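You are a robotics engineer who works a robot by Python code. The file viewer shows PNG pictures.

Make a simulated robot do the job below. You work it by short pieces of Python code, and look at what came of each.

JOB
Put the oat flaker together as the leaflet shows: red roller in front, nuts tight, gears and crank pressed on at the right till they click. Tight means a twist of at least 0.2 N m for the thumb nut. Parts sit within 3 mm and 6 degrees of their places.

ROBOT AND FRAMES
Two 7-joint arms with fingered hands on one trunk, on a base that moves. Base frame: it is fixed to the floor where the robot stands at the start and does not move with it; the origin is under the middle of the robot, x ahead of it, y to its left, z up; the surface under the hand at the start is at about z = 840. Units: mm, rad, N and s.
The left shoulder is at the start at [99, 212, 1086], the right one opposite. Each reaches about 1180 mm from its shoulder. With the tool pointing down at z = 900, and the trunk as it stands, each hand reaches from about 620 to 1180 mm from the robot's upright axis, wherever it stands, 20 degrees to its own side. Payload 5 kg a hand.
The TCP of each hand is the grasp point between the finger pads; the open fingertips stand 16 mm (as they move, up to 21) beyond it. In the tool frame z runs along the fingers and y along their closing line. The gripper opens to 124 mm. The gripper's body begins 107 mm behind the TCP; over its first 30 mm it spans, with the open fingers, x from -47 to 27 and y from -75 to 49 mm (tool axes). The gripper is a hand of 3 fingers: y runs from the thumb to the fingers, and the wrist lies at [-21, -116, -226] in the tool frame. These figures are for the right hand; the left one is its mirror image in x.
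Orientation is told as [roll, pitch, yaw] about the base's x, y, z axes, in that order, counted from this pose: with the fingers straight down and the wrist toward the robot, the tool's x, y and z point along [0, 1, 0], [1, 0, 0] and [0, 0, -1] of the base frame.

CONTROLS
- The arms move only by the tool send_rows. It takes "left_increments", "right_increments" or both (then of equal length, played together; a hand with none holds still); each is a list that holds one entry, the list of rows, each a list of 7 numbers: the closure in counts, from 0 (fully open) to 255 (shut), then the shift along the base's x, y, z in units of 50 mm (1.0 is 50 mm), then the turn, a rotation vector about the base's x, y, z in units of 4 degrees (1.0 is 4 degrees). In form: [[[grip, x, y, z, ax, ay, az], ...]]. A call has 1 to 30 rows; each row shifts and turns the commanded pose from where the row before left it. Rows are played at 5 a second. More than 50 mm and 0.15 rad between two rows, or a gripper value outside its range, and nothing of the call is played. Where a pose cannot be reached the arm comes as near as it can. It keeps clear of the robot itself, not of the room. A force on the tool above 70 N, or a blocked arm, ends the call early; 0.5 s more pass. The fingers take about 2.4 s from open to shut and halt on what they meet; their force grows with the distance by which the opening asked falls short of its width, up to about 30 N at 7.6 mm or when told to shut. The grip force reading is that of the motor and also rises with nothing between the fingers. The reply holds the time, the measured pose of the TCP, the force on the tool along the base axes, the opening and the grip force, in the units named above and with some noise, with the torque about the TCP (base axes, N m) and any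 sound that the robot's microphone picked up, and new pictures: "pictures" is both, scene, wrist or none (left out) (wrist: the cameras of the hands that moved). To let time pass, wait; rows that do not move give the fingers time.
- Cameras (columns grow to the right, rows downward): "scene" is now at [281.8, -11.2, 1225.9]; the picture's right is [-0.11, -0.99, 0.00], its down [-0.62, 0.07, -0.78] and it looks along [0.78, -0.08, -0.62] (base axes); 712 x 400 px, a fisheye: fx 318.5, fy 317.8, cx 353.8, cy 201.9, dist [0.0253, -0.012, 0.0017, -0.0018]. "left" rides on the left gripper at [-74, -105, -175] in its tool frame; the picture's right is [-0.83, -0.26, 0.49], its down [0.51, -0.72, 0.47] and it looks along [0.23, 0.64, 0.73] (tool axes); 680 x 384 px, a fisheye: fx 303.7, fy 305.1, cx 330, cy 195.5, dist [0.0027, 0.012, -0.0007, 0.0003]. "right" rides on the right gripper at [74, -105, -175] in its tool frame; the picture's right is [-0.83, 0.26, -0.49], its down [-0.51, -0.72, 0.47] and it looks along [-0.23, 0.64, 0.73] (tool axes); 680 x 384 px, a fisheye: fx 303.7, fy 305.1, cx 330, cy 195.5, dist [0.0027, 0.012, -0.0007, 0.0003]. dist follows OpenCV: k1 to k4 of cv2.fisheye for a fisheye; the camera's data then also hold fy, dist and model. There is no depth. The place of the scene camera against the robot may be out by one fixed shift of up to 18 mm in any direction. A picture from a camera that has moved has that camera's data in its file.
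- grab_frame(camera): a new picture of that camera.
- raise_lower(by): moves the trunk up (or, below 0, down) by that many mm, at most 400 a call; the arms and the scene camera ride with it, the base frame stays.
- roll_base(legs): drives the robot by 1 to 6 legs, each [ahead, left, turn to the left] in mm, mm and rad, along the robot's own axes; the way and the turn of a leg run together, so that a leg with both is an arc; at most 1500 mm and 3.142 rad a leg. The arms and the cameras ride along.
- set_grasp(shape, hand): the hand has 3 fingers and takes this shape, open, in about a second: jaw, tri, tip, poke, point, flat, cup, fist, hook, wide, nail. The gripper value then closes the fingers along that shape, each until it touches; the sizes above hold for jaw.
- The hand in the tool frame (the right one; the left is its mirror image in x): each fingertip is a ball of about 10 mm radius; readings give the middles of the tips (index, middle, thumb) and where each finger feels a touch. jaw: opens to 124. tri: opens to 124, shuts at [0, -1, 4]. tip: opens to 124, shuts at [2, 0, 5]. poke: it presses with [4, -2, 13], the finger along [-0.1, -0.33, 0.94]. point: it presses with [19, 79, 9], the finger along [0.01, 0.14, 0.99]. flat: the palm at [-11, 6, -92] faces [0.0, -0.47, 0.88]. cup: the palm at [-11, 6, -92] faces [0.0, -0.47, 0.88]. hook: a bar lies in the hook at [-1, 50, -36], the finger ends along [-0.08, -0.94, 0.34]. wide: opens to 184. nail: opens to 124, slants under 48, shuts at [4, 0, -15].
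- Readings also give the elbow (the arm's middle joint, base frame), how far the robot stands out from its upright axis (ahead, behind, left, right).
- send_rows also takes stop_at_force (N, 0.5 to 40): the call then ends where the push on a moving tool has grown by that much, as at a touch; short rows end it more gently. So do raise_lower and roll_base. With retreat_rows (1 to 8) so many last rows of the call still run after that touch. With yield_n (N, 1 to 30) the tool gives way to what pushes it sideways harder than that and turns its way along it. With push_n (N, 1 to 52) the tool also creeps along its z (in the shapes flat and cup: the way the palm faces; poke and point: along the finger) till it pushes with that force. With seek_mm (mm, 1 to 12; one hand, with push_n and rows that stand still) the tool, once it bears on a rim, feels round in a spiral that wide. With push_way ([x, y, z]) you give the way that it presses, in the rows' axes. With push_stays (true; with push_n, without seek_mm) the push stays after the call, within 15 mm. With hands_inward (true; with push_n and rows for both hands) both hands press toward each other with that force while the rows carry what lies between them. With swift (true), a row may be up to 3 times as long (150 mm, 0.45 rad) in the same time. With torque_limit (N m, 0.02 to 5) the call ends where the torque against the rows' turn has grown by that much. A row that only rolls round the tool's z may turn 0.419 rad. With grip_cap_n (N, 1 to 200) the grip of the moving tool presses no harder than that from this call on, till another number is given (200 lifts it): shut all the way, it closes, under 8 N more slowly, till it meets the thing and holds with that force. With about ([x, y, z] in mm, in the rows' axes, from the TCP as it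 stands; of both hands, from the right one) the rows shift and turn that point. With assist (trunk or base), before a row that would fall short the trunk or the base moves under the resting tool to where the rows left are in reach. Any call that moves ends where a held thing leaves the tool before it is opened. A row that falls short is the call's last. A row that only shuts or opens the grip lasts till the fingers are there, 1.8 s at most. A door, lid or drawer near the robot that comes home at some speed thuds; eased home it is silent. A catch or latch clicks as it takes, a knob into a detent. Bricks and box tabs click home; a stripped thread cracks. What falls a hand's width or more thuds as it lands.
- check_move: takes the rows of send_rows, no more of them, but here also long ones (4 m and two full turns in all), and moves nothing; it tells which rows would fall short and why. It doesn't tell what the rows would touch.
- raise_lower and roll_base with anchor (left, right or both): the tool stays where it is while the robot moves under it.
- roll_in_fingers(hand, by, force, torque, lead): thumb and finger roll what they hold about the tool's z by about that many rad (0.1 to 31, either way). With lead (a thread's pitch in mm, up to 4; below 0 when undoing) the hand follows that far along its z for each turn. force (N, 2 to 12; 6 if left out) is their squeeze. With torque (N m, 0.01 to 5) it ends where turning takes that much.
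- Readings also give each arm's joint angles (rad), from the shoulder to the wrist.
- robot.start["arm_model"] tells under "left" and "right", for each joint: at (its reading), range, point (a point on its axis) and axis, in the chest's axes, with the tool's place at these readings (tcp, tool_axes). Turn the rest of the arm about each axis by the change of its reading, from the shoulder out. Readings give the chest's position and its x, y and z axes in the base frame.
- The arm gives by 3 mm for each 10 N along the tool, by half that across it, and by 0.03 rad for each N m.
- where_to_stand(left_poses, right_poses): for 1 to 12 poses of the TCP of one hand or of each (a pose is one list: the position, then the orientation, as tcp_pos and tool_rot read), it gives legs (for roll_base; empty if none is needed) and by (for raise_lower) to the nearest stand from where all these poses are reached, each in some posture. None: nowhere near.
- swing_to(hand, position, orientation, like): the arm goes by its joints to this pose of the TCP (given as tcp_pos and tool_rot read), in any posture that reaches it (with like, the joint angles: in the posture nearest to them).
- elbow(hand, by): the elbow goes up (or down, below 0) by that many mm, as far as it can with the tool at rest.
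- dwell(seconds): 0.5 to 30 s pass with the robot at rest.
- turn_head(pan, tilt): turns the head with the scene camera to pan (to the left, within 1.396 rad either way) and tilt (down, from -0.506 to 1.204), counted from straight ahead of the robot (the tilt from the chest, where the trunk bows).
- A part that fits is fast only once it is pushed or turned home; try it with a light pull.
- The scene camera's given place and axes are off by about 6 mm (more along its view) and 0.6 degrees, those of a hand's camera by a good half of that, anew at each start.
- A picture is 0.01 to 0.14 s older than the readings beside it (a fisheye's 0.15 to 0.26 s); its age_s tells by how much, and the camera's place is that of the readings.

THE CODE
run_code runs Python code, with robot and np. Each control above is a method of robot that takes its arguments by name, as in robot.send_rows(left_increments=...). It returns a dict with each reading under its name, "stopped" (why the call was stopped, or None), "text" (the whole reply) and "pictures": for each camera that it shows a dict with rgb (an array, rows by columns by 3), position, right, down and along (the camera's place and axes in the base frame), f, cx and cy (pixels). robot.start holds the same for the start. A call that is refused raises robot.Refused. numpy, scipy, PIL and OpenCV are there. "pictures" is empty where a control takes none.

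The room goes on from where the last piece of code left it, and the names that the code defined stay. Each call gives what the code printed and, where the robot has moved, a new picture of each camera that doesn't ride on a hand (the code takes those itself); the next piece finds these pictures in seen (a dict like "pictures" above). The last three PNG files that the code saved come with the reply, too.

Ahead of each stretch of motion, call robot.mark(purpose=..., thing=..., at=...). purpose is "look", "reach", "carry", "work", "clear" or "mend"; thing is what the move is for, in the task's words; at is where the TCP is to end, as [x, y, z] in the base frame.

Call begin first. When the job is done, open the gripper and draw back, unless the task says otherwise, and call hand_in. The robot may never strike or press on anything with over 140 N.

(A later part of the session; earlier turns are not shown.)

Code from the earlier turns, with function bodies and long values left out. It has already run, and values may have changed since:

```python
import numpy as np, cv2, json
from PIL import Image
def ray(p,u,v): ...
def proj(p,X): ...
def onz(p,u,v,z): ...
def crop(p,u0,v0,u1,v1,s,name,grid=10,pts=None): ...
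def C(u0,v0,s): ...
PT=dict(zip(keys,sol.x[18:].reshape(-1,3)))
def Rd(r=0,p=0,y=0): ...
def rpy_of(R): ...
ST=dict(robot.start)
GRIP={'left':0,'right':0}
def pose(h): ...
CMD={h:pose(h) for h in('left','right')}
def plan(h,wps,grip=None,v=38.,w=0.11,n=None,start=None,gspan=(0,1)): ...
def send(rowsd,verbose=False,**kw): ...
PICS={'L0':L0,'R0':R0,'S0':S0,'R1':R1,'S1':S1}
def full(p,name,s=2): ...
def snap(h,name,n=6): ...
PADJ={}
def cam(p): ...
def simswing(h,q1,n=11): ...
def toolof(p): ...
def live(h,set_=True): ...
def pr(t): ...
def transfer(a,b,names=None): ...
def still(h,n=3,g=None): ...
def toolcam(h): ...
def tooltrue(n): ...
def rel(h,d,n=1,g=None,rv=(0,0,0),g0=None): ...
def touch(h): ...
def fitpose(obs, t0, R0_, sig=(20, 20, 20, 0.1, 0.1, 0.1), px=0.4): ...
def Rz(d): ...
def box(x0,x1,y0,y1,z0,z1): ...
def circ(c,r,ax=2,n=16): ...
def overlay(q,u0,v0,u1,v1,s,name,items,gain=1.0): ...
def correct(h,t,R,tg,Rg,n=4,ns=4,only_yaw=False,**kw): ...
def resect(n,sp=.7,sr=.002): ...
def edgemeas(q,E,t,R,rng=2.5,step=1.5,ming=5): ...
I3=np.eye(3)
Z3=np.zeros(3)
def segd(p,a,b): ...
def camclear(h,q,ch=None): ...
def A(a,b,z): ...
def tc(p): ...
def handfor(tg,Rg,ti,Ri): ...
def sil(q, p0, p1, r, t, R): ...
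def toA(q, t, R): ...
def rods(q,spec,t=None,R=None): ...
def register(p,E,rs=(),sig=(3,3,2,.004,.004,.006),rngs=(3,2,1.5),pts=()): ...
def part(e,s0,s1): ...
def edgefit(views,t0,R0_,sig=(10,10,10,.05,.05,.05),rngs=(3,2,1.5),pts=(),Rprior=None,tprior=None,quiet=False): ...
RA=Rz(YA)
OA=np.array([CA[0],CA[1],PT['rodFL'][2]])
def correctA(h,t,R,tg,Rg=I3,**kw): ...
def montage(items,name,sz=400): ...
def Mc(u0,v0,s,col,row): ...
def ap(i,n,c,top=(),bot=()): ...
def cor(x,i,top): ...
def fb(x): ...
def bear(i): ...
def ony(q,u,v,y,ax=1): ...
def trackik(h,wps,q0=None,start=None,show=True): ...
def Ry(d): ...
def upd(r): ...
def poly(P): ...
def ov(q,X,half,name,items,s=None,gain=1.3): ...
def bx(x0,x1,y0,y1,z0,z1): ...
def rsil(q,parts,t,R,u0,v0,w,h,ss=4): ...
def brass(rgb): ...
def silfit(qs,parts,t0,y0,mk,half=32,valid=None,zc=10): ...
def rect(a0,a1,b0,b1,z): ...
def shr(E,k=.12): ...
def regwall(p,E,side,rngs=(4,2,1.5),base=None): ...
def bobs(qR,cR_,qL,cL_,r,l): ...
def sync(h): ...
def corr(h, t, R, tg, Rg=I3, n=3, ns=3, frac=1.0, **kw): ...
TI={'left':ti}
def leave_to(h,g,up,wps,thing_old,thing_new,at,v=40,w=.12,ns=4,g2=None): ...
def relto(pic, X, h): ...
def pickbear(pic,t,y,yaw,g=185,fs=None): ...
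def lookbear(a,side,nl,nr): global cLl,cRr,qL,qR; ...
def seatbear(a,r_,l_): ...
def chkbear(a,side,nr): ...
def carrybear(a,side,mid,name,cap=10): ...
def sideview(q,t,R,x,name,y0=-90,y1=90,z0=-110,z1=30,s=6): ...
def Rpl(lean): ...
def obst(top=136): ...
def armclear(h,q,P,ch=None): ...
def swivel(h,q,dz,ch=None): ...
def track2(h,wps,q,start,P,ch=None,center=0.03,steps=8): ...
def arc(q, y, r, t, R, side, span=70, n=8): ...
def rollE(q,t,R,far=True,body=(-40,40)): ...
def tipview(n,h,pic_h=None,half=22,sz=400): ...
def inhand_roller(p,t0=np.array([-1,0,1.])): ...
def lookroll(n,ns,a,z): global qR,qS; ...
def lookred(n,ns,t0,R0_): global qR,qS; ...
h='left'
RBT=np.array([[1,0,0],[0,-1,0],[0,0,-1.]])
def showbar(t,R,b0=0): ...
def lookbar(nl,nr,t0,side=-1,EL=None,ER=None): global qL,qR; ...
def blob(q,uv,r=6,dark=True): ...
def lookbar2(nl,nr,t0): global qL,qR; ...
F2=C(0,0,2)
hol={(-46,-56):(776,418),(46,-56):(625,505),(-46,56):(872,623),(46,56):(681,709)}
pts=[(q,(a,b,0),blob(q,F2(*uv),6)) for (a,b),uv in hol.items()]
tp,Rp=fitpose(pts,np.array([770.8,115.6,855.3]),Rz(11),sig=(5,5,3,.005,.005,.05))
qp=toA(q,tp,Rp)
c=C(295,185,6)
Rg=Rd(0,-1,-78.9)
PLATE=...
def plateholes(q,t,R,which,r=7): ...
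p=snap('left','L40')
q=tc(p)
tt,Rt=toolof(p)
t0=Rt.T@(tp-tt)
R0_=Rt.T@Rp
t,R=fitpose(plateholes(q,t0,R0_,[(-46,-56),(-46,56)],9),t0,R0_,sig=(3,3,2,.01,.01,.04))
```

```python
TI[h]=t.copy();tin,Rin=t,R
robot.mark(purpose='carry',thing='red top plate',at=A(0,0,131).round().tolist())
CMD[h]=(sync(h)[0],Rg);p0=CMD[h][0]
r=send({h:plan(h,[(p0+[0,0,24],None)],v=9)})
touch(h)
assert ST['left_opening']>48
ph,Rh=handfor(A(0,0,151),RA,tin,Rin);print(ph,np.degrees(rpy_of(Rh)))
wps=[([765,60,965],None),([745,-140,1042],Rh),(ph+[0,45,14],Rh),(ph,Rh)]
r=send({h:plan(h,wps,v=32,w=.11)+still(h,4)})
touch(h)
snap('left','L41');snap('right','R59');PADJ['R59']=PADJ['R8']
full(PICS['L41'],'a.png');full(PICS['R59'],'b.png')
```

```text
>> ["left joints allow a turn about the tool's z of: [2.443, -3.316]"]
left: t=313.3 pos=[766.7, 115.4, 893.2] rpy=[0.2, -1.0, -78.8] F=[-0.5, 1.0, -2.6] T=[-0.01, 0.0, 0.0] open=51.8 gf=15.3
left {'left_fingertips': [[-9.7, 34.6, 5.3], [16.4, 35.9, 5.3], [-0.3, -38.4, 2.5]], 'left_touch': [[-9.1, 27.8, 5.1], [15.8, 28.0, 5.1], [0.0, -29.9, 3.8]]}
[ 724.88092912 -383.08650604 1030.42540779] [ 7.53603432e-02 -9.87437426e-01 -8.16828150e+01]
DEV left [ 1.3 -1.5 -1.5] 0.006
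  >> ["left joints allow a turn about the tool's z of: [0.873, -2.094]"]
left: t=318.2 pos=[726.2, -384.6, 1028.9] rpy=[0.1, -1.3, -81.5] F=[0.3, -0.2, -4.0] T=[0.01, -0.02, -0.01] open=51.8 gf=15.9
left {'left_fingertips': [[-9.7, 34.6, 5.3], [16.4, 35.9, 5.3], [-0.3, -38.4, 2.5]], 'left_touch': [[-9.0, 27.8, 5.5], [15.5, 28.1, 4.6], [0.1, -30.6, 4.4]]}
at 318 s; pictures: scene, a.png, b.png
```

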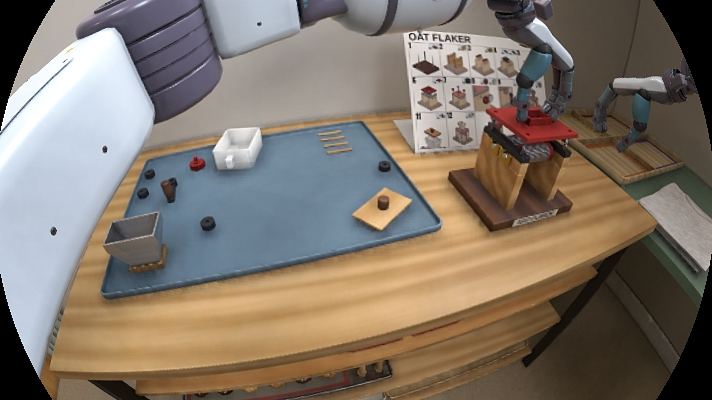

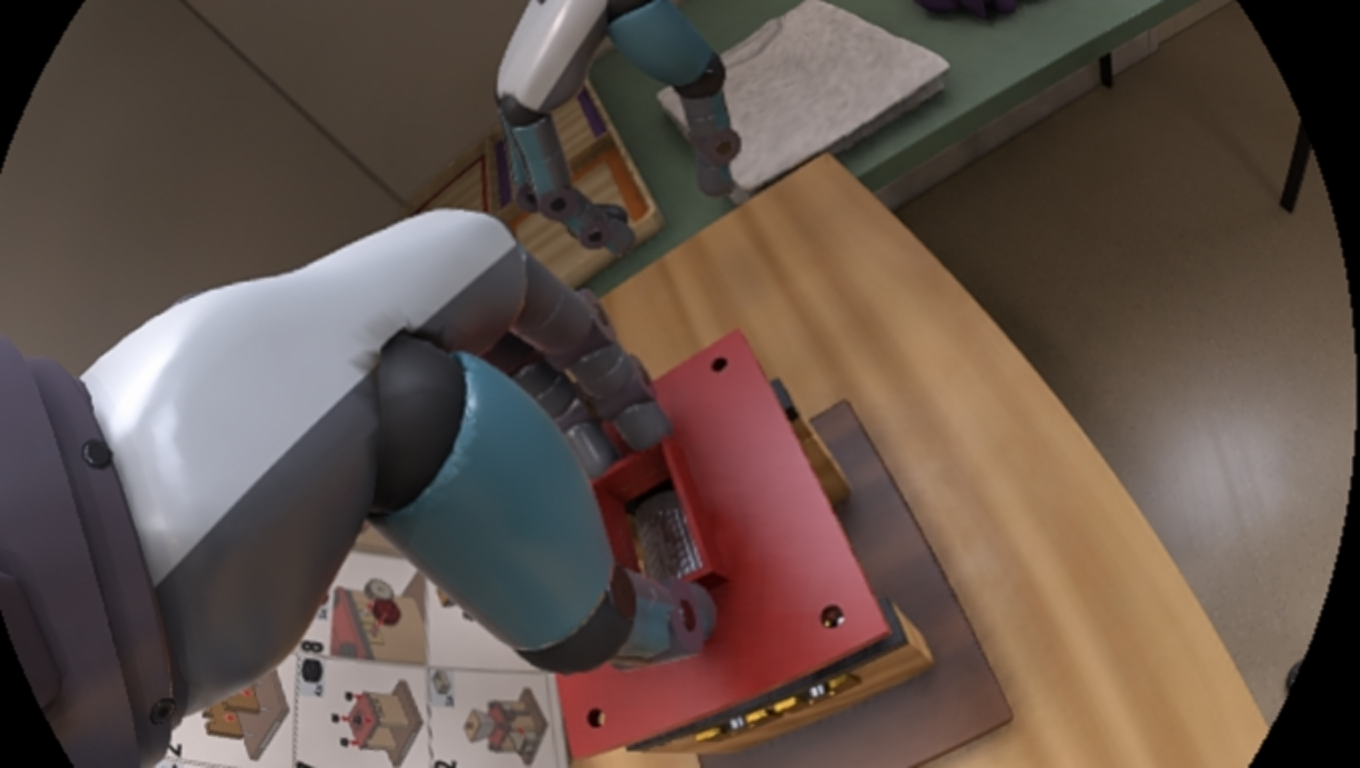

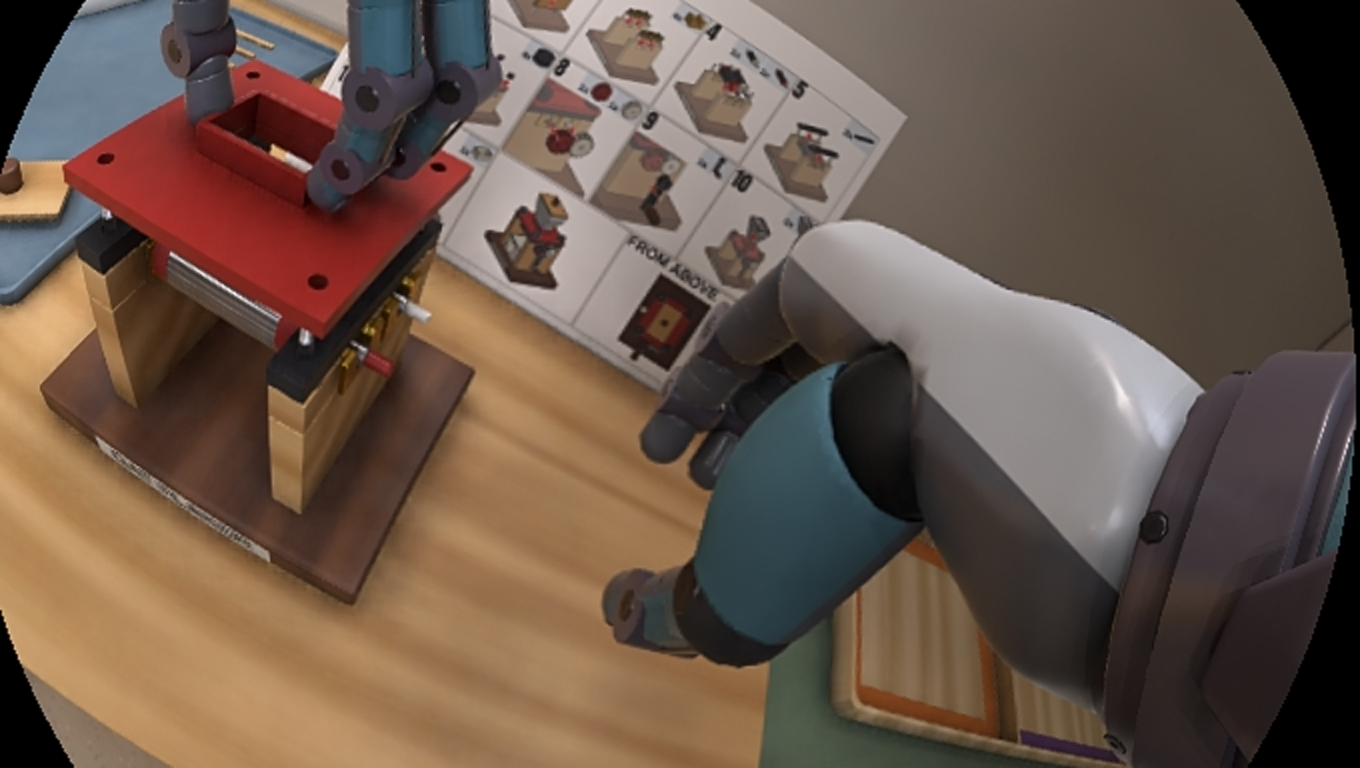

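```python
q58=toA(cam('R58'),OA,RA)
tiles=[]
for a,b in((-46,56),(46,56),(-46,-56),(46,-56)):
    u,v=proj(q58,[a,b,136]);u0,v0=int(u)-10,int(v)-8
    im=cv2.resize(q58['rgb'][v0:v0+30,u0:u0+20],None,fx=16,fy=16,interpolation=cv2.INTER_CUBIC).copy()
    P=np.array([proj(q58,e[0]) for e in circ((a,b,136),2.75,n=16)]);cv2.polylines(im,[(((P-[u0,v0]+.5)*16-.5)).round().astype(np.int32)],True,(0,255,0),1)
    tiles.append(im);print(a,b,u0,v0)
Image.fromarray(np.hstack(tiles)).save('a.png')
def shiftreg(p0,p1,boxes):
    out=[]
    for u,v,r in boxes:
        g0=cv2.cvtColor(p0['rgb'],cv2.COLOR_RGB2GRAY).astype(np.float32)[v-r:v+r,u-r:u+r];g1=cv2.cvtColor(p1['rgb'],cv2.COLOR_RGB2GRAY).astype(np.float32)[v-r:v+r,u-r:u+r]
        M=np.eye(2,3,dtype=np.float32);cc,M=cv2.findTransformECC(g0,g1,M,cv2.MOTION_TRANSLATION,(3,100,1e-6),None,1);out.append((u,v,round(float(M[0,2]),2),round(float(M[1,2]),2),round(cc,2)))
    return out
BX=[(24,192,14),(175,292,16),(232,188,12),(148,248,12),(66,198,12),(262,120,22),(352,50,22),(330,160,20),(10,145,9),(410,80,20)]
print(shiftreg(PICS['R58'],PICS['R59'],BX))
```

```text
-46 56 43 84
46 56 114 40
-46 -56 145 146
46 -56 203 87
[(24, 192, -0.07, 0.12, 0.99), (175, 292, -0.28, -0.11, 0.94), (232, 188, 0.01, -0.02, 1.0), (148, 248, -0.02, 0.3, 0.98), (66, 198, 0.01, 0.46, 0.95), (262, 120, 0.01, -0.08, 1.0), (352, 50, 0.07, -0.09, 1.0), (330, 160, 0.09, -0.03, 1.0), (10, 145, -0.15, -0.09, 0.99), (410, 80, 0.12, -0.09, 1.0)]
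at 318 s; pictures: a.png
```

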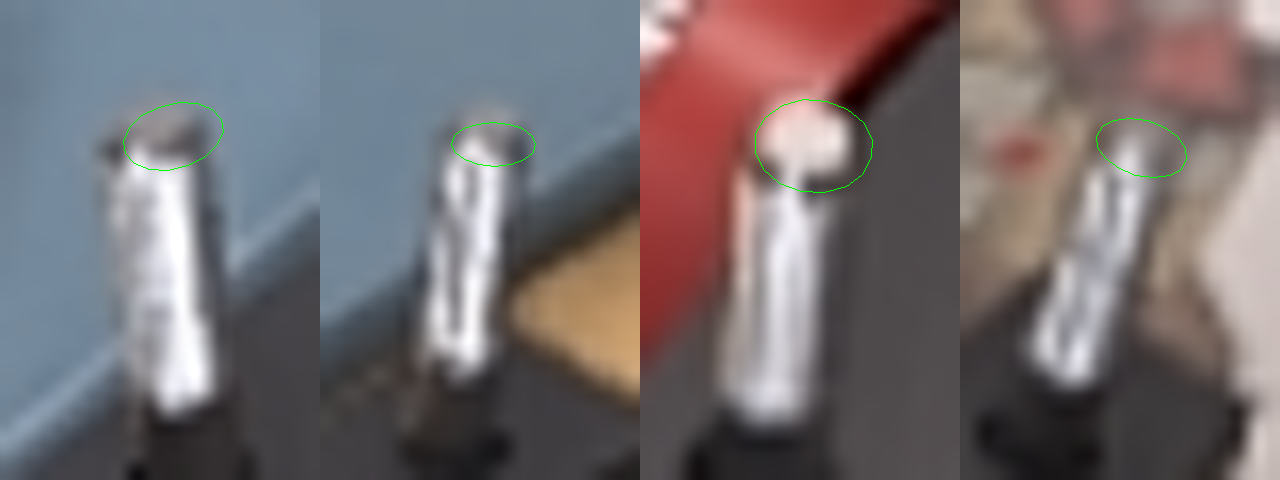

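```python
q0=cam('R58')
tops=[((-46,56,136),C(43,84,16)(152,124)),((46,56,136),C(114,40,16)(167,124)),((-46,-56,136),C(145,146,16)(164,128)),((46,-56,136),C(203,87,16)(177,132))]
EB_=[((-83.7,-100,0),(-83.7,100,0)),((-75,-108.7,0),(75,-108.7,0)),((-78,108.7,0),(-40,108.7,0))]
tF,RF=fitpose([(q0,m,np.array(uv)) for m,uv in tops],OA,RA,sig=(3,3,2,.004,.004,.01),px=.25)
def obsA(n):
    q=dict(toA(q0,tF,RF));q['rgb']=PICS[n]['rgb'];return q
qR=obsA('R59')
H4=[(-46,56),(46,56),(-46,-56),(46,-56)]
t0=np.array([0,0,150.])
F2=C(0,0,2);uvs=[(105,159),(253,75),(317,282),(439,167)]
ptsR=[(qR,(a,b,0),blob(qR,F2(*uv),6)) for (a,b),uv in zip(H4,uvs)]
t,R=fitpose(ptsR,t0,I3,sig=(5,5,5,.05,.05,.05),px=.2)
qq=cam('L41')
EBL_=[((-83.7,-100,0),(-83.7,100,0)),((-78,108.7,0),(40,108.7,0)),((-80,-108.7,0),(-62,-108.7,0)),((-60,65,10),(-60,65,90)),((-60,-65,10),(-60,-65,90)),((-55,65,1),(40,65,1))]
tl,Rl=edgefit([(qq,EBL_)],OA,RA,sig=(3,3,1.5,.004,.004,.01),rngs=(5,3,2,1.5));qL=toA(qq,tl,Rl)
ptsL=[(qL,(-46,-56,0),blob(qL,F2(719,364),7)),(qL,(-46,56,0),np.array(F2(832,616))),(qL,(46,56,0),np.array(F2(596,717)))]
t2,R2=fitpose(ptsL,t0,I3,sig=(5,5,5,.02,.02,.05),px=.3)
t3,R3=fitpose(ptsR*2+ptsL,t0,I3,sig=(5,5,5,.05,.05,.05),px=.3)
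RODA=[e for a,b in H4 for e in circ((a,b,136),2.5,n=8)+[((a,b,111),(a,b,136))]]
overlay(qL,270,150,530,384,5,'a.png',[(PLATE,t3,R3,(0,255,0)),(RODA+EBL_,Z3,I3,(255,255,0))])
overlay(qR,10,10,260,240,5,'b.png',[(PLATE,t3,R3,(0,255,0)),(RODA+EB_,Z3,I3,(255,255,0))])
```

```text
fit t [ 727.7 -382.   867.2] eul [-0.05 -0.03  8.43] sd [0.6 0.5 0.4] [0.15 0.15 0.12] res [0.2, -0.2, -0.2, 0.2, -0.0, 0.2, 0.1, -0.1]
fit t [  0.7  -1.  148.5] eul [-0.6   0.01  0.19] sd [0.3 0.2 0.3] [0.13 0.14 0.1 ] res [0.0, 0.0, -0.0, -0.0, -0.0, -0.0, 0.0, 0.0]
efit t [ 727.8 -383.4  866.6] eul [-0.06  0.14  8.4 ] sd [0.11 0.18 0.83] [0.21 0.22 0.1 ] n 236 med 0.13
fit t [  3.   -0.4 149.2] eul [-0.76 -0.25  0.23] sd [0.2 0.3 0.4] [0.45 0.54 0.14] res [0.1, -0.0, -0.1, -0.0, 0.0, 0.1]
fit t [  2.   -0.4 147.7] eul [-0.44 -0.2   0.15] sd [0.2 0.1 0.2] [0.13 0.14 0.09] res [0.8, -0.2, 0.4, -0.2, 0.1, -0.2, -0.1, -0.1, 0.8, -0.2, 0.4, -0.2, 0.1, -0.2, -0.1, -0.1, 2.2, 0.5, 1.9, -0.3, 2.1, -0.2]
at 318 s; pictures: a.png, b.png
```

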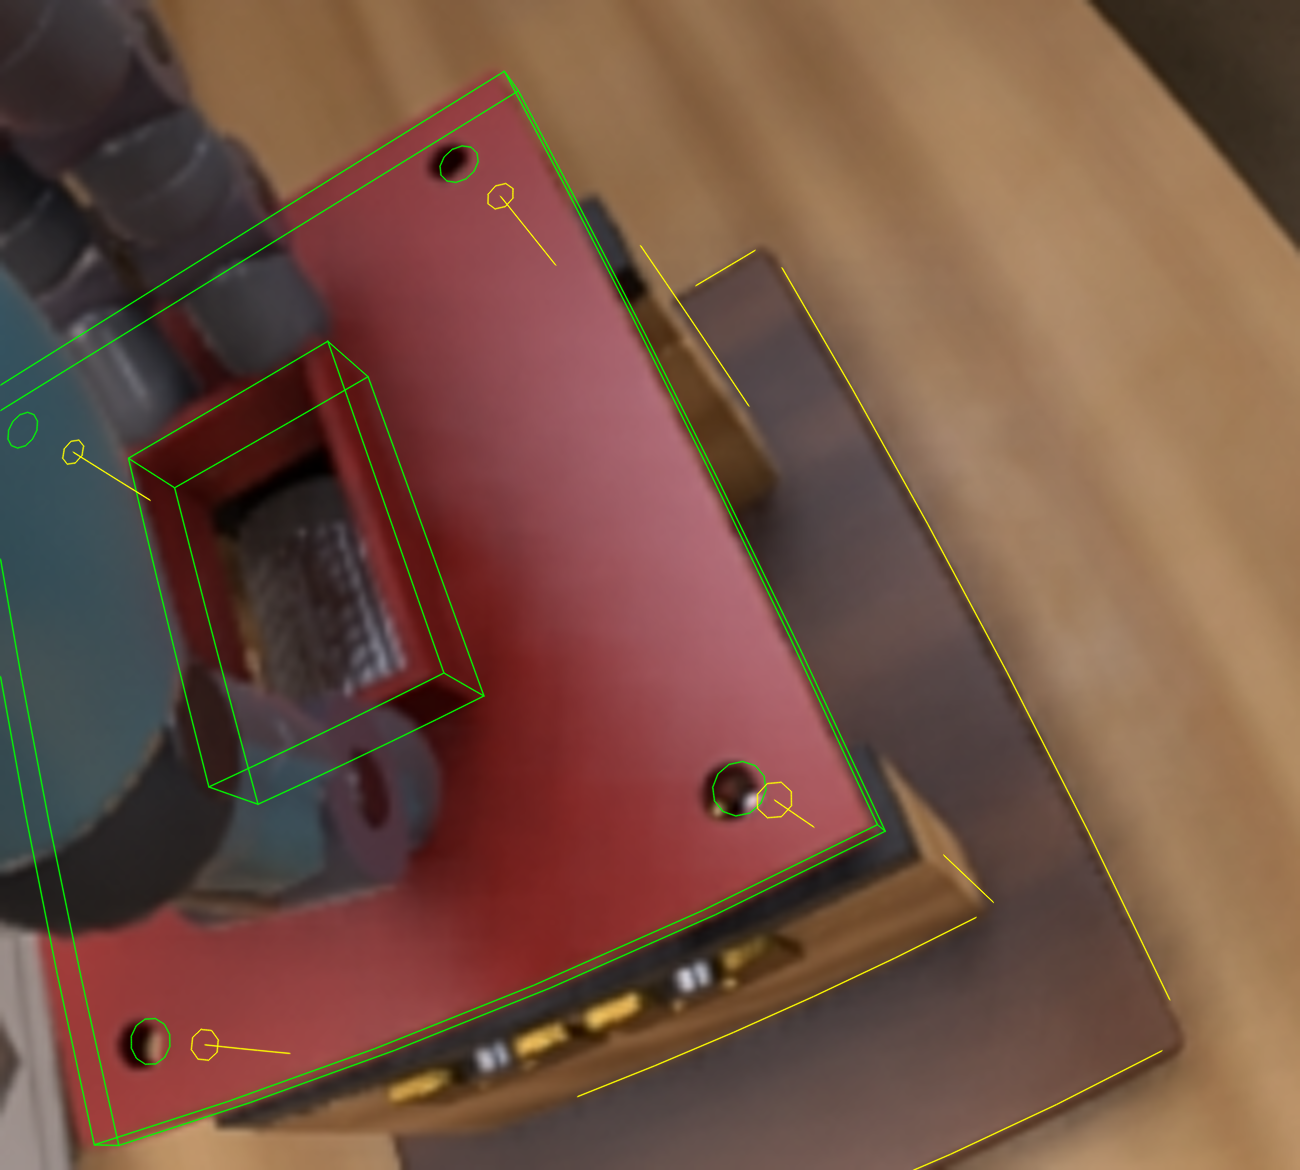

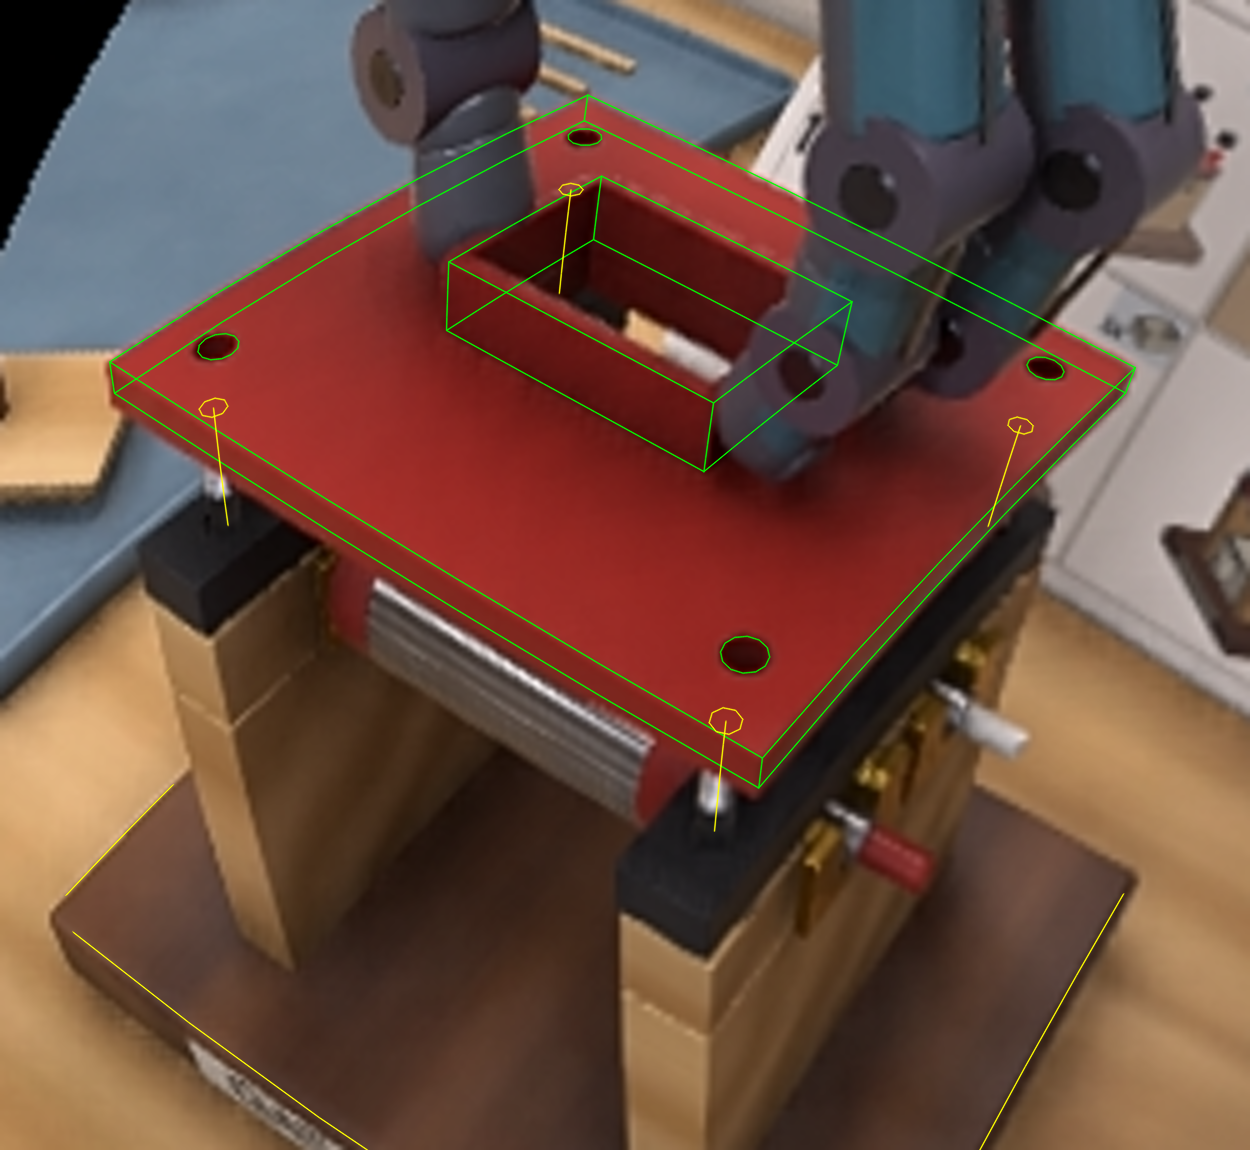

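```python
PLATE=box(-59.8,59.8,-68.3,68.3,-8,0)+[e for a in(-46,46) for b in(-56,56) for e in circ((a,b,0),3.5,n=12)]+box(-18.8,18.8,-28.3,28.3,0,13)
r=corr(h,np.array([1.3,-.8,148.5]),R,(0,0,145.7),n=3,ns=4)
def lookplate(nl,nr,z):
    global qR
    snap('left',nl);snap('right',nr);qR=obsA(nr);print(shiftreg(PICS['R58'],PICS[nr],BX[2:3]+BX[5:8]))
    t0=np.array([0,0,z]);ptsR=plateholes(qR,t0,I3,H4,6)
    t,R=fitpose(ptsR,t0,I3,sig=(5,5,5,.05,.05,.05),px=.2)
    crop(PICS[nl],400,292,434,326,16,'a.png',grid=0);overlay(qR,10,10,260,240,4,'b.png',[(PLATE,t,R,(0,255,0)),(RODA,Z3,I3,(255,255,0))]);return t,R
t,R=lookplate('L42','R60',145.7)
```

```text
move [-1.4  0.5 -2.8] [ 0.59  0.08 -0.19]
  >> ["left joints allow a turn about the tool's z of: [0.873, -2.094]"]
left: t=319.7 pos=[723.8, -383.0, 1027.5] rpy=[0.3, -0.7, -81.5] F=[-0.2, -1.3, -4.1] T=[-0.02, -0.02, 0.01] open=51.8 gf=16.0
[(232, 188, 0.01, -0.03, 1.0), (262, 120, -0.03, -0.07, 1.0), (352, 50, 0.04, -0.07, 1.0), (330, 160, 0.04, -0.05, 1.0)]
fit t [ -0.5   0.6 147. ] eul [-0.21 -0.02  0.19] sd [0.3 0.2 0.3] [0.13 0.14 0.1 ] res [-0.0, 0.0, -0.0, -0.1, -0.0, -0.0, 0.0, 0.1]
at 320 s; pictures: scene, a.png, b.png
```

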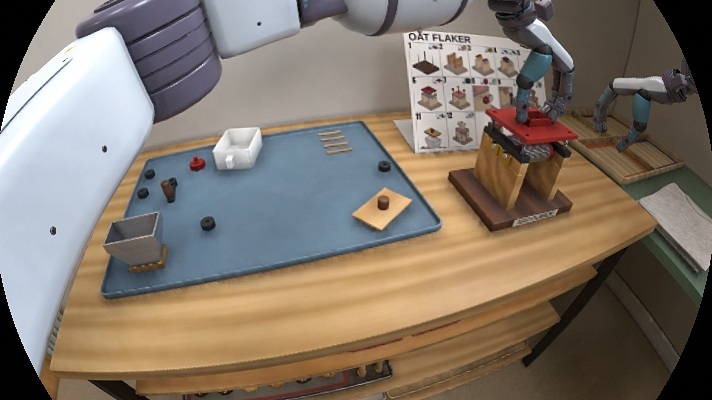

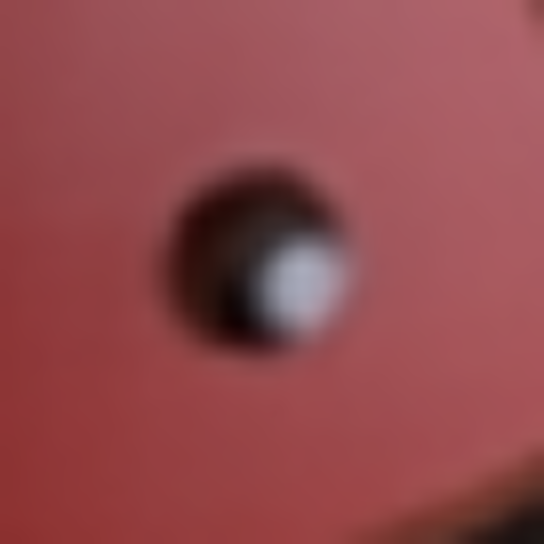

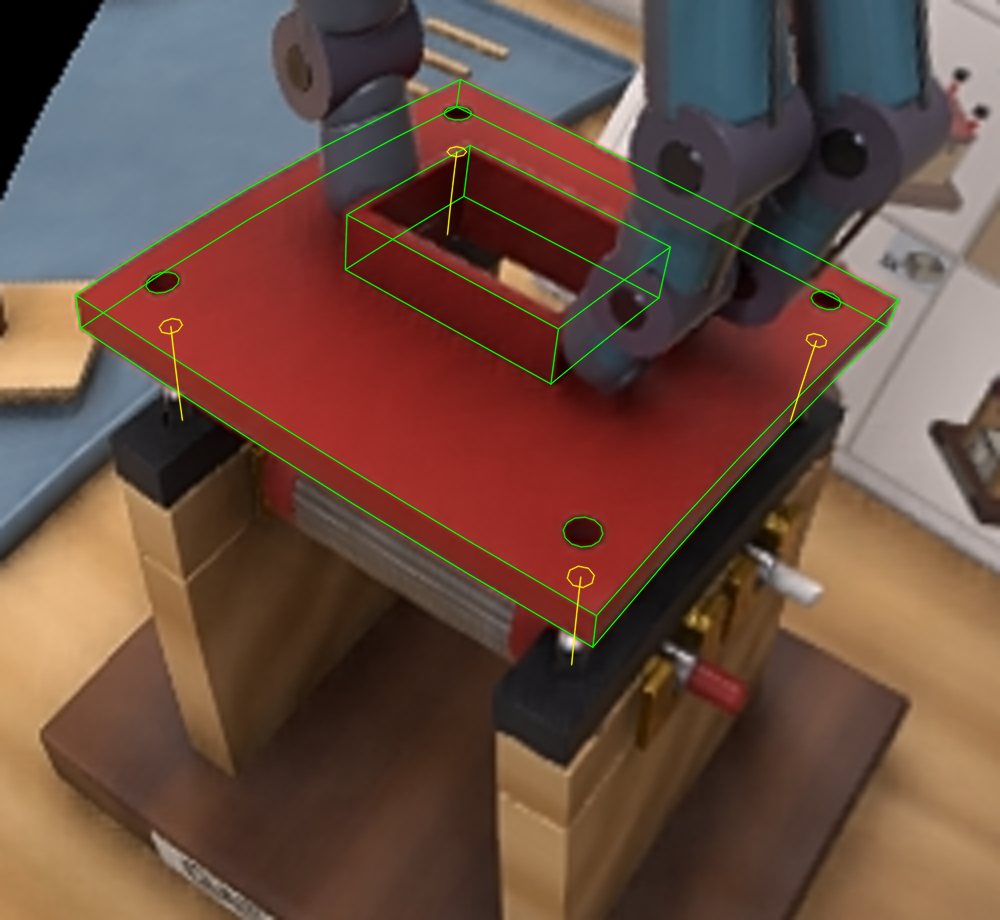

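```python
d=RA@np.array([.2,-.7,0]);z0=pose(h)[0][2]
r=send({h:rel(h,d+[0,0,-1],1)+rel(h,[0,0,-6],4)+rel(h,[0,0,-14],4)+rel(h,[0,0,-10],5)+still(h,1)},stop_at_force=5)
touch(h);print(z0-pose(h)[0][2])
snap('right','R61');qR=obsA('R61')
overlay(qR,10,10,260,240,4,'b.png',[(PLATE,np.array([0,0,147-(z0-pose(h)[0][2])]),I3,(0,255,0))])
```

```text
>> ["left joints allow a turn about the tool's z of: [0.873, -2.094]", "stopped in row 14 (left hand): the force on the tool changed by as much as was asked; the commanded pose now lies on the row's line, as far along as the tool got"]
STOPPED stopped in row 14 (left hand): the force on the tool changed by as much as was asked; the commanded pose now lies on the row's line, as far along as the tool got
left: t=323.0 pos=[722.9, -382.6, 1002.8] rpy=[0.3, -0.6, -81.6] F=[0.1, -0.9, -2.1] T=[0.01, -0.01, -0.04] open=51.8 gf=16.1
left {'left_fingertips': [[-9.7, 34.6, 5.3], [16.4, 35.9, 5.3], [-0.3, -38.4, 2.5]], 'left_touch': [[-9.3, 28.4, 5.5], [16.9, 27.7, 5.5], [0.6, -30.3, 4.4]]}
24.700000000000045
at 323 s; pictures: scene, b.png
```

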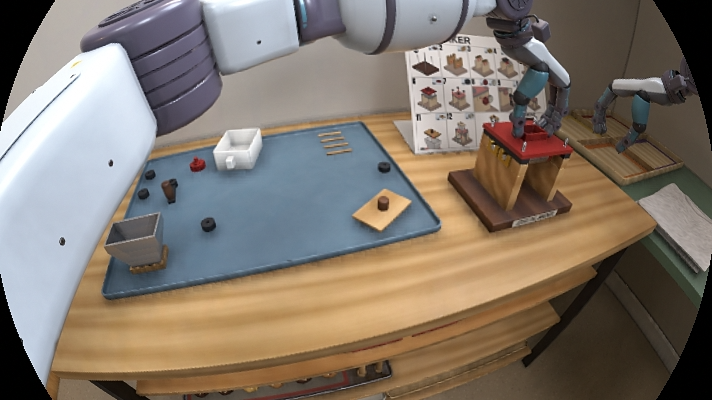

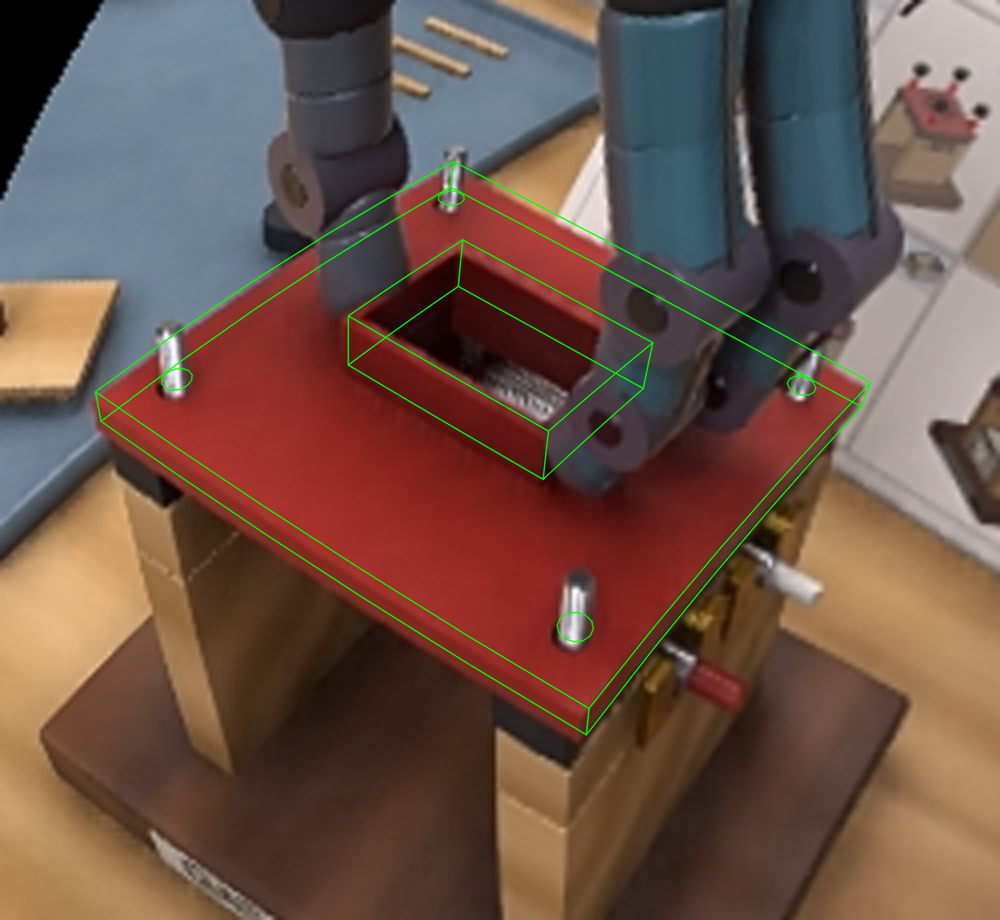

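```python
q=cam('L28');F2=C(0,0,2)
print('rim',[onz(q,*F2(*uv),858).round() .tolist() for uv in((900,265),(960,345),(1020,430))],onz(q,*F2(896,340),862.7).round(1))
CMD[h]=sync(h)
robot.mark(purpose='clear',thing='red top plate',at=(CMD[h][0]+[0,0,40]).round().tolist())
r=send({h:still(h,1,112)})
r=send({h:plan(h,[(CMD[h][0]+[4,25,45],None)],v=25)})
robot.mark(purpose='reach',thing='thumb nut',at=[840,-133,859])
upd(robot.set_grasp(shape='tip',hand='left'));GRIP['left']=0
wps=[([790,-230,1030],Rd(0,0,-45)),([833,-135,925],Rd(0,0,-5))]
rows=plan(h,wps,v=36,w=.12,grip=168,gspan=(0,.85))
r=send({h:rows+still(h,4,168)});touch(h)
p=snap('left','L43');q=cam('L43')
NUT=circ((0,0,0),12.5,n=24)+circ((0,0,-13.4),12.5,n=24)+circ((0,0,0),3.2,n=12)
ov(q,PT['nutR'],40,'a.png',[(NUT,np.array(PT['nutR']),I3,(0,255,0))],s=8,gain=1.8)
snap('right','R62');qR=obsA('R62');t,R=fitpose([(qR,(a,b,0),proj(qR,[a,b,119.5])) for a,b in H4],np.array([0,0,119.5]),I3)
overlay(qR,10,10,260,240,5,'b.png',[(PLATE,np.array([0,0,119.5]),I3,(0,255,0))])
```

```text
rim [[885.0, -150.0, 858.0], [828.0, -160.0, 858.0], [779.0, -169.0, 858.0]] [ 839.6 -132.9  862.7]
  >> ["left joints allow a turn about the tool's z of: [0.873, -2.094]"]
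left: t=324.4 pos=[723.0, -382.7, 1002.8] rpy=[0.3, -0.8, -81.5] F=[0.0, -0.4, -0.6] T=[-0.03, 0.0, 0.01] open=69.0 gf=0.1
  >> ["left joints allow a turn about the tool's z of: [1.047, -2.269]"]
left: t=325.9 pos=[727.6, -359.0, 1046.5] rpy=[0.4, -0.9, -81.6] F=[0.5, -1.4, 1.0] T=[-0.01, 0.01, 0.01] open=69.2 gf=0.0
  >> ["left joints allow a turn about the tool's z of: [2.793, -2.269]"]
left: t=330.5 pos=[832.0, -136.8, 925.3] rpy=[-0.1, 0.1, -4.9] F=[-1.1, 0.3, -0.1] T=[0.02, -0.02, -0.01] open=39.8 gf=0.1
left {'left_fingertips': [[-1.0, 31.2, 5.2], [12.4, -5.1, -56.6], [-0.1, -32.3, 4.9]]}
a.png u0,v0,s 315 236 8
fit t [  0.    0.  119.5] eul [0. 0. 0.] sd [0.7 0.5 0.7] [0.31 0.33 0.21] res [0.0, 0.0, 0.0, 0.0, 0.0, 0.0, 0.0, 0.0]
at 331 s; pictures: scene, a.png, b.png
```

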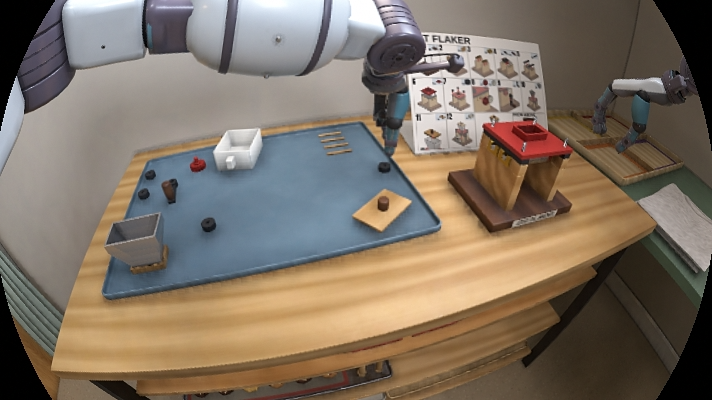

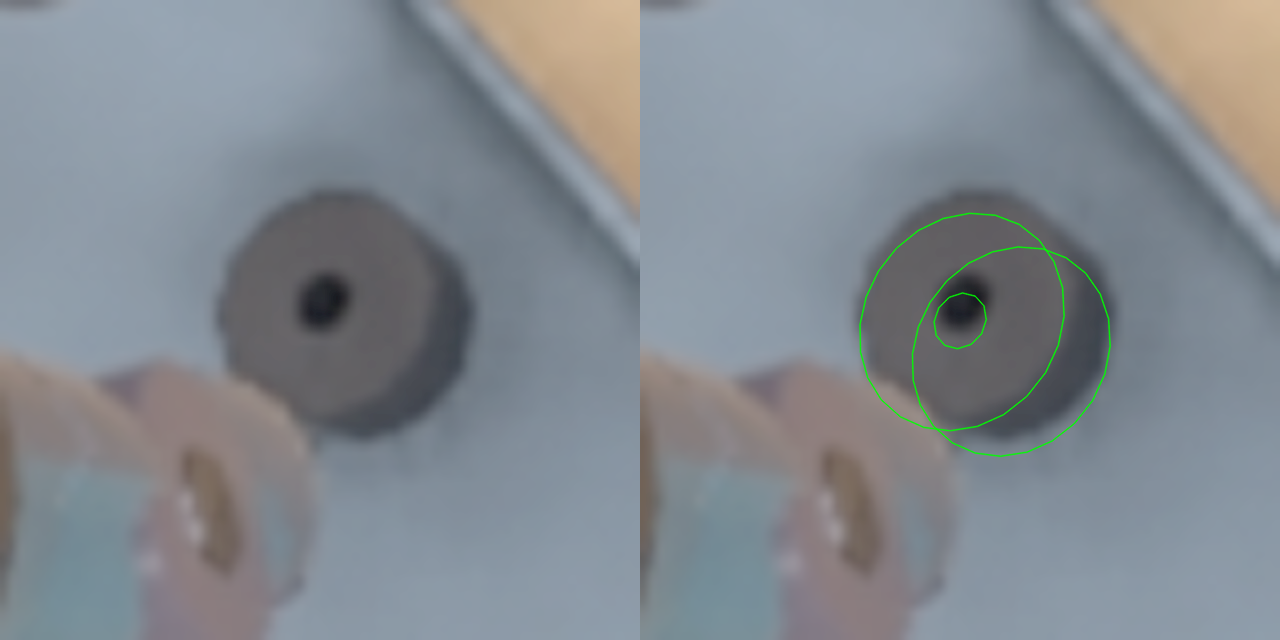

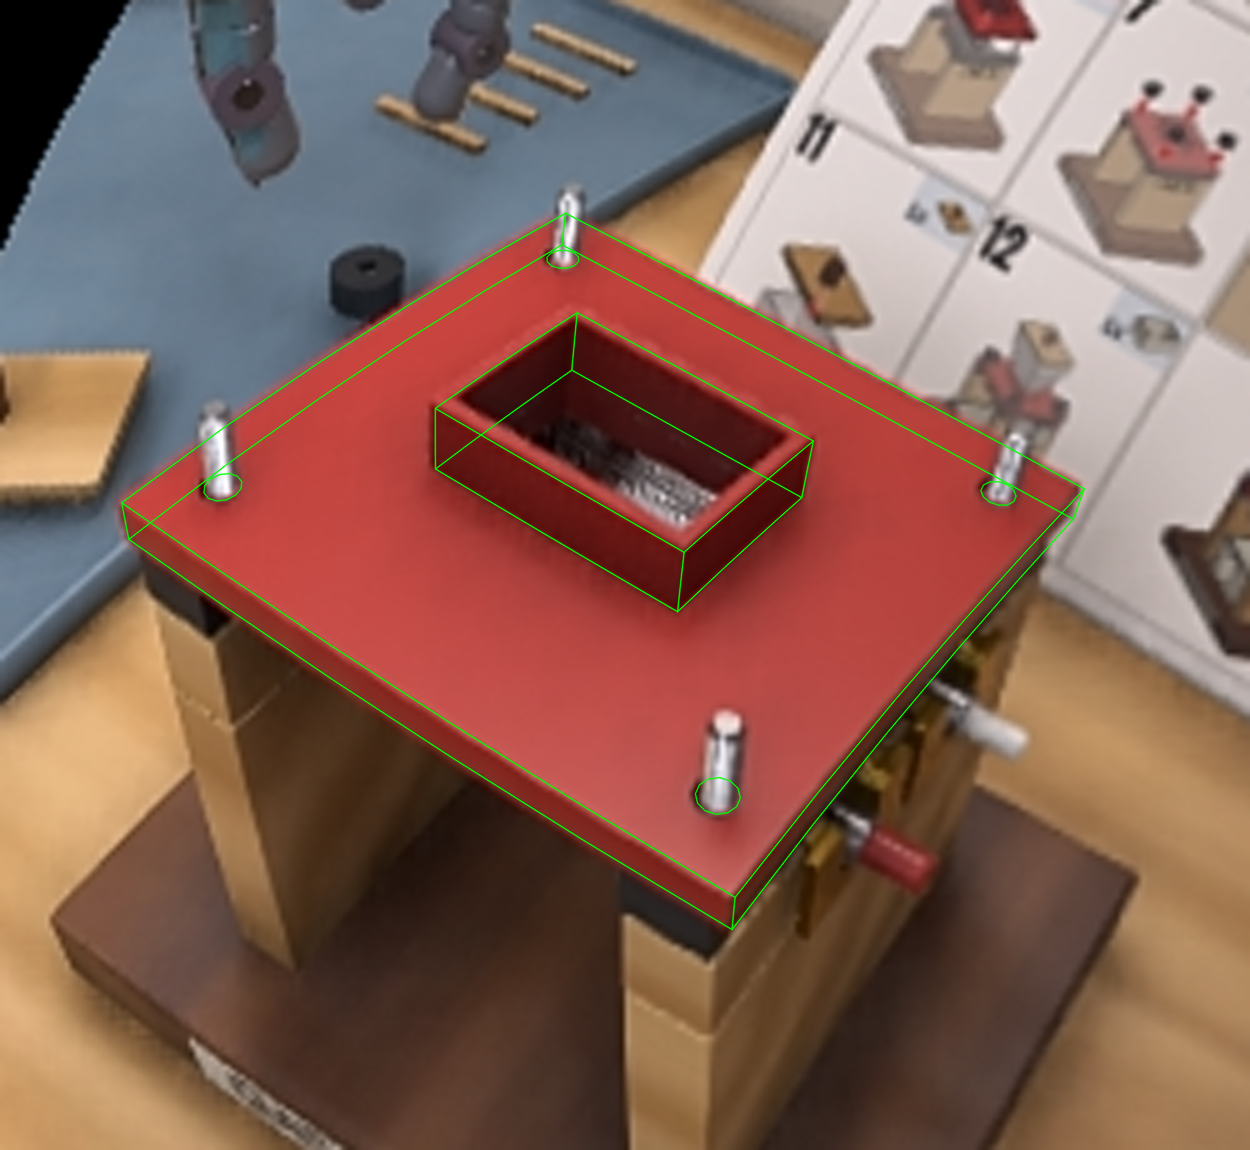

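```python
NR_=13.;NH=13.
NUT=circ((0,0,0),NR_,n=24)+circ((0,0,-NH),NR_,n=24)+circ((0,0,0),3.2,n=12)
def nutpos(n,X0,r=7):
    q=cam(n);uv=blob(q,proj(q,X0),r);uv=blob(q,uv,5);return onz(q,*uv,862.7)
X=nutpos('L43',np.array(PT['nutR']));g=relto(PICS['L43'],X,h);print(X,g,CMD[h][0],pose(h)[0])
Rg=CMD[h][1];g=g+Rg@[1.0,0,0]
r=send({h:plan(h,[([g[0],g[1],871],Rg)],v=22)})
r=send({h:rel(h,[0,0,-13],6)+still(h,2)},stop_at_force=2.5)
touch(h)
def nutin(n,t0=(-1,0,0.),z=None):
    p=snap('left',n);q=tc(p);t0=np.array(t0,float)
    if z is not None:t0[2]=z
    uv=blob(q,proj(q,t0),9);uv=blob(q,uv,6);d=ray(q,*uv);X=q['position']+d*(t0[2]-q['position'][2])/d[2];print('nut top in tool',X.round(1))
    ov(q,X,40,'a.png',[(NUT,X,RBT,(0,255,0))],s=8,gain=1.8);return X
zt=pose(h)[0][2]-862.7+0
X=nutin('L44',z=zt)
```

```text
[ 841.5655037  -134.33339731  862.7       ] [ 841.05154536 -132.79504032  862.81476445] [ 833. -135.  925.] [ 832.  -136.8  925.3]
  >> ["left joints allow a turn about the tool's z of: [2.618, -2.269]"]
left: t=331.9 pos=[840.9, -133.6, 870.4] rpy=[0.1, 0.1, -4.9] F=[0.5, 0.7, -0.1] T=[-0.01, -0.03, -0.01] open=39.8 gf=0.0
  >> ["left joints allow a turn about the tool's z of: [2.618, -2.269]", "stopped in row 7 (left hand): the force on the tool changed by as much as was asked; the commanded pose now lies on the row's line, as far along as the tool got"]
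STOPPED stopped in row 7 (left hand): the force on the tool changed by as much as was asked; the commanded pose now lies on the row's line, as far along as the tool got
left: t=333.7 pos=[842.6, -133.0, 861.5] rpy=[-0.1, 0.0, -4.9] F=[0.7, 0.2, 0.7] T=[0.02, 0.02, 0.0] open=40.1 gf=0.0
left {'left_fingertips': [[-1.0, 31.2, 5.2], [12.4, -5.1, -56.6], [-0.1, -32.3, 4.9]], 'left_touch': [[-4.3, 34.2, 17.1], None, None]}
nut top in tool [-0.1 -2.1 -1.2]
a.png u0,v0,s 285 219 8
at 334 s; pictures: scene, a.png
```

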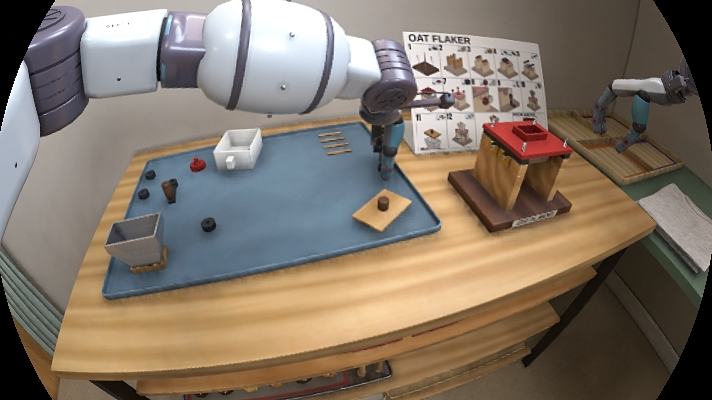

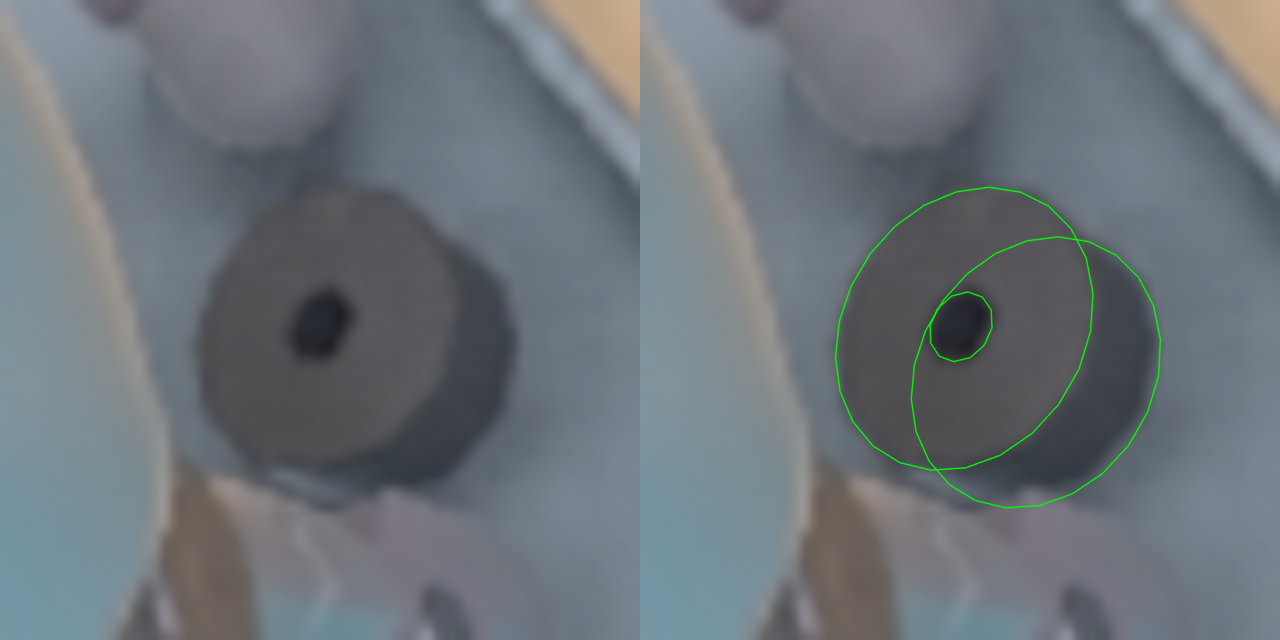

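```python
CMD[h]=(CMD[h][0],Rg)
r=send({h:rel(h,Rg@[0,-1.,0],1,g=180)+still(h,1,255)+still(h,1,255)},grip_cap_n=8)
touch(h)
robot.mark(purpose='carry',thing='thumb nut',at=A(46,-56,147).round().tolist())
r=send({h:plan(h,[(CMD[h][0]+[0,0,24],None)],v=9)+still(h,2)})
touch(h)
X=nutin('L45',z=-1.2)
```

```text
>> ["left joints allow a turn about the tool's z of: [2.793, -2.269]"]
left: t=335.1 pos=[840.5, -134.4, 860.4] rpy=[-0.1, 0.1, -4.9] F=[0.4, -0.4, 0.1] T=[-0.03, 0.01, 0.01] open=28.9 gf=7.9
left {'left_fingertips': [[-1.9, 21.0, 4.1], [12.8, -5.0, -68.9], [0.0, -22.2, 2.8]], 'left_touch': [[-1.9, 13.0, 3.6], None, [1.2, -14.2, 3.0]]}
  >> ["left joints allow a turn about the tool's z of: [2.618, -2.269]"]
left: t=336.6 pos=[840.4, -133.3, 885.7] rpy=[-0.1, 0.1, -4.9] F=[0.4, 0.9, 0.4] T=[-0.01, -0.01, -0.02] open=28.6 gf=8.0
left {'left_fingertips': [[-1.9, 20.5, 5.0], [13.0, -3.1, -70.9], [0.3, -23.2, 2.8]], 'left_touch': [[-1.8, 13.5, 3.7], None, [0.9, -14.0, 3.6]]}
nut top in tool [ 0.  -0.  -1.2]
a.png u0,v0,s 284 217 8
at 337 s; pictures: scene, a.png
```

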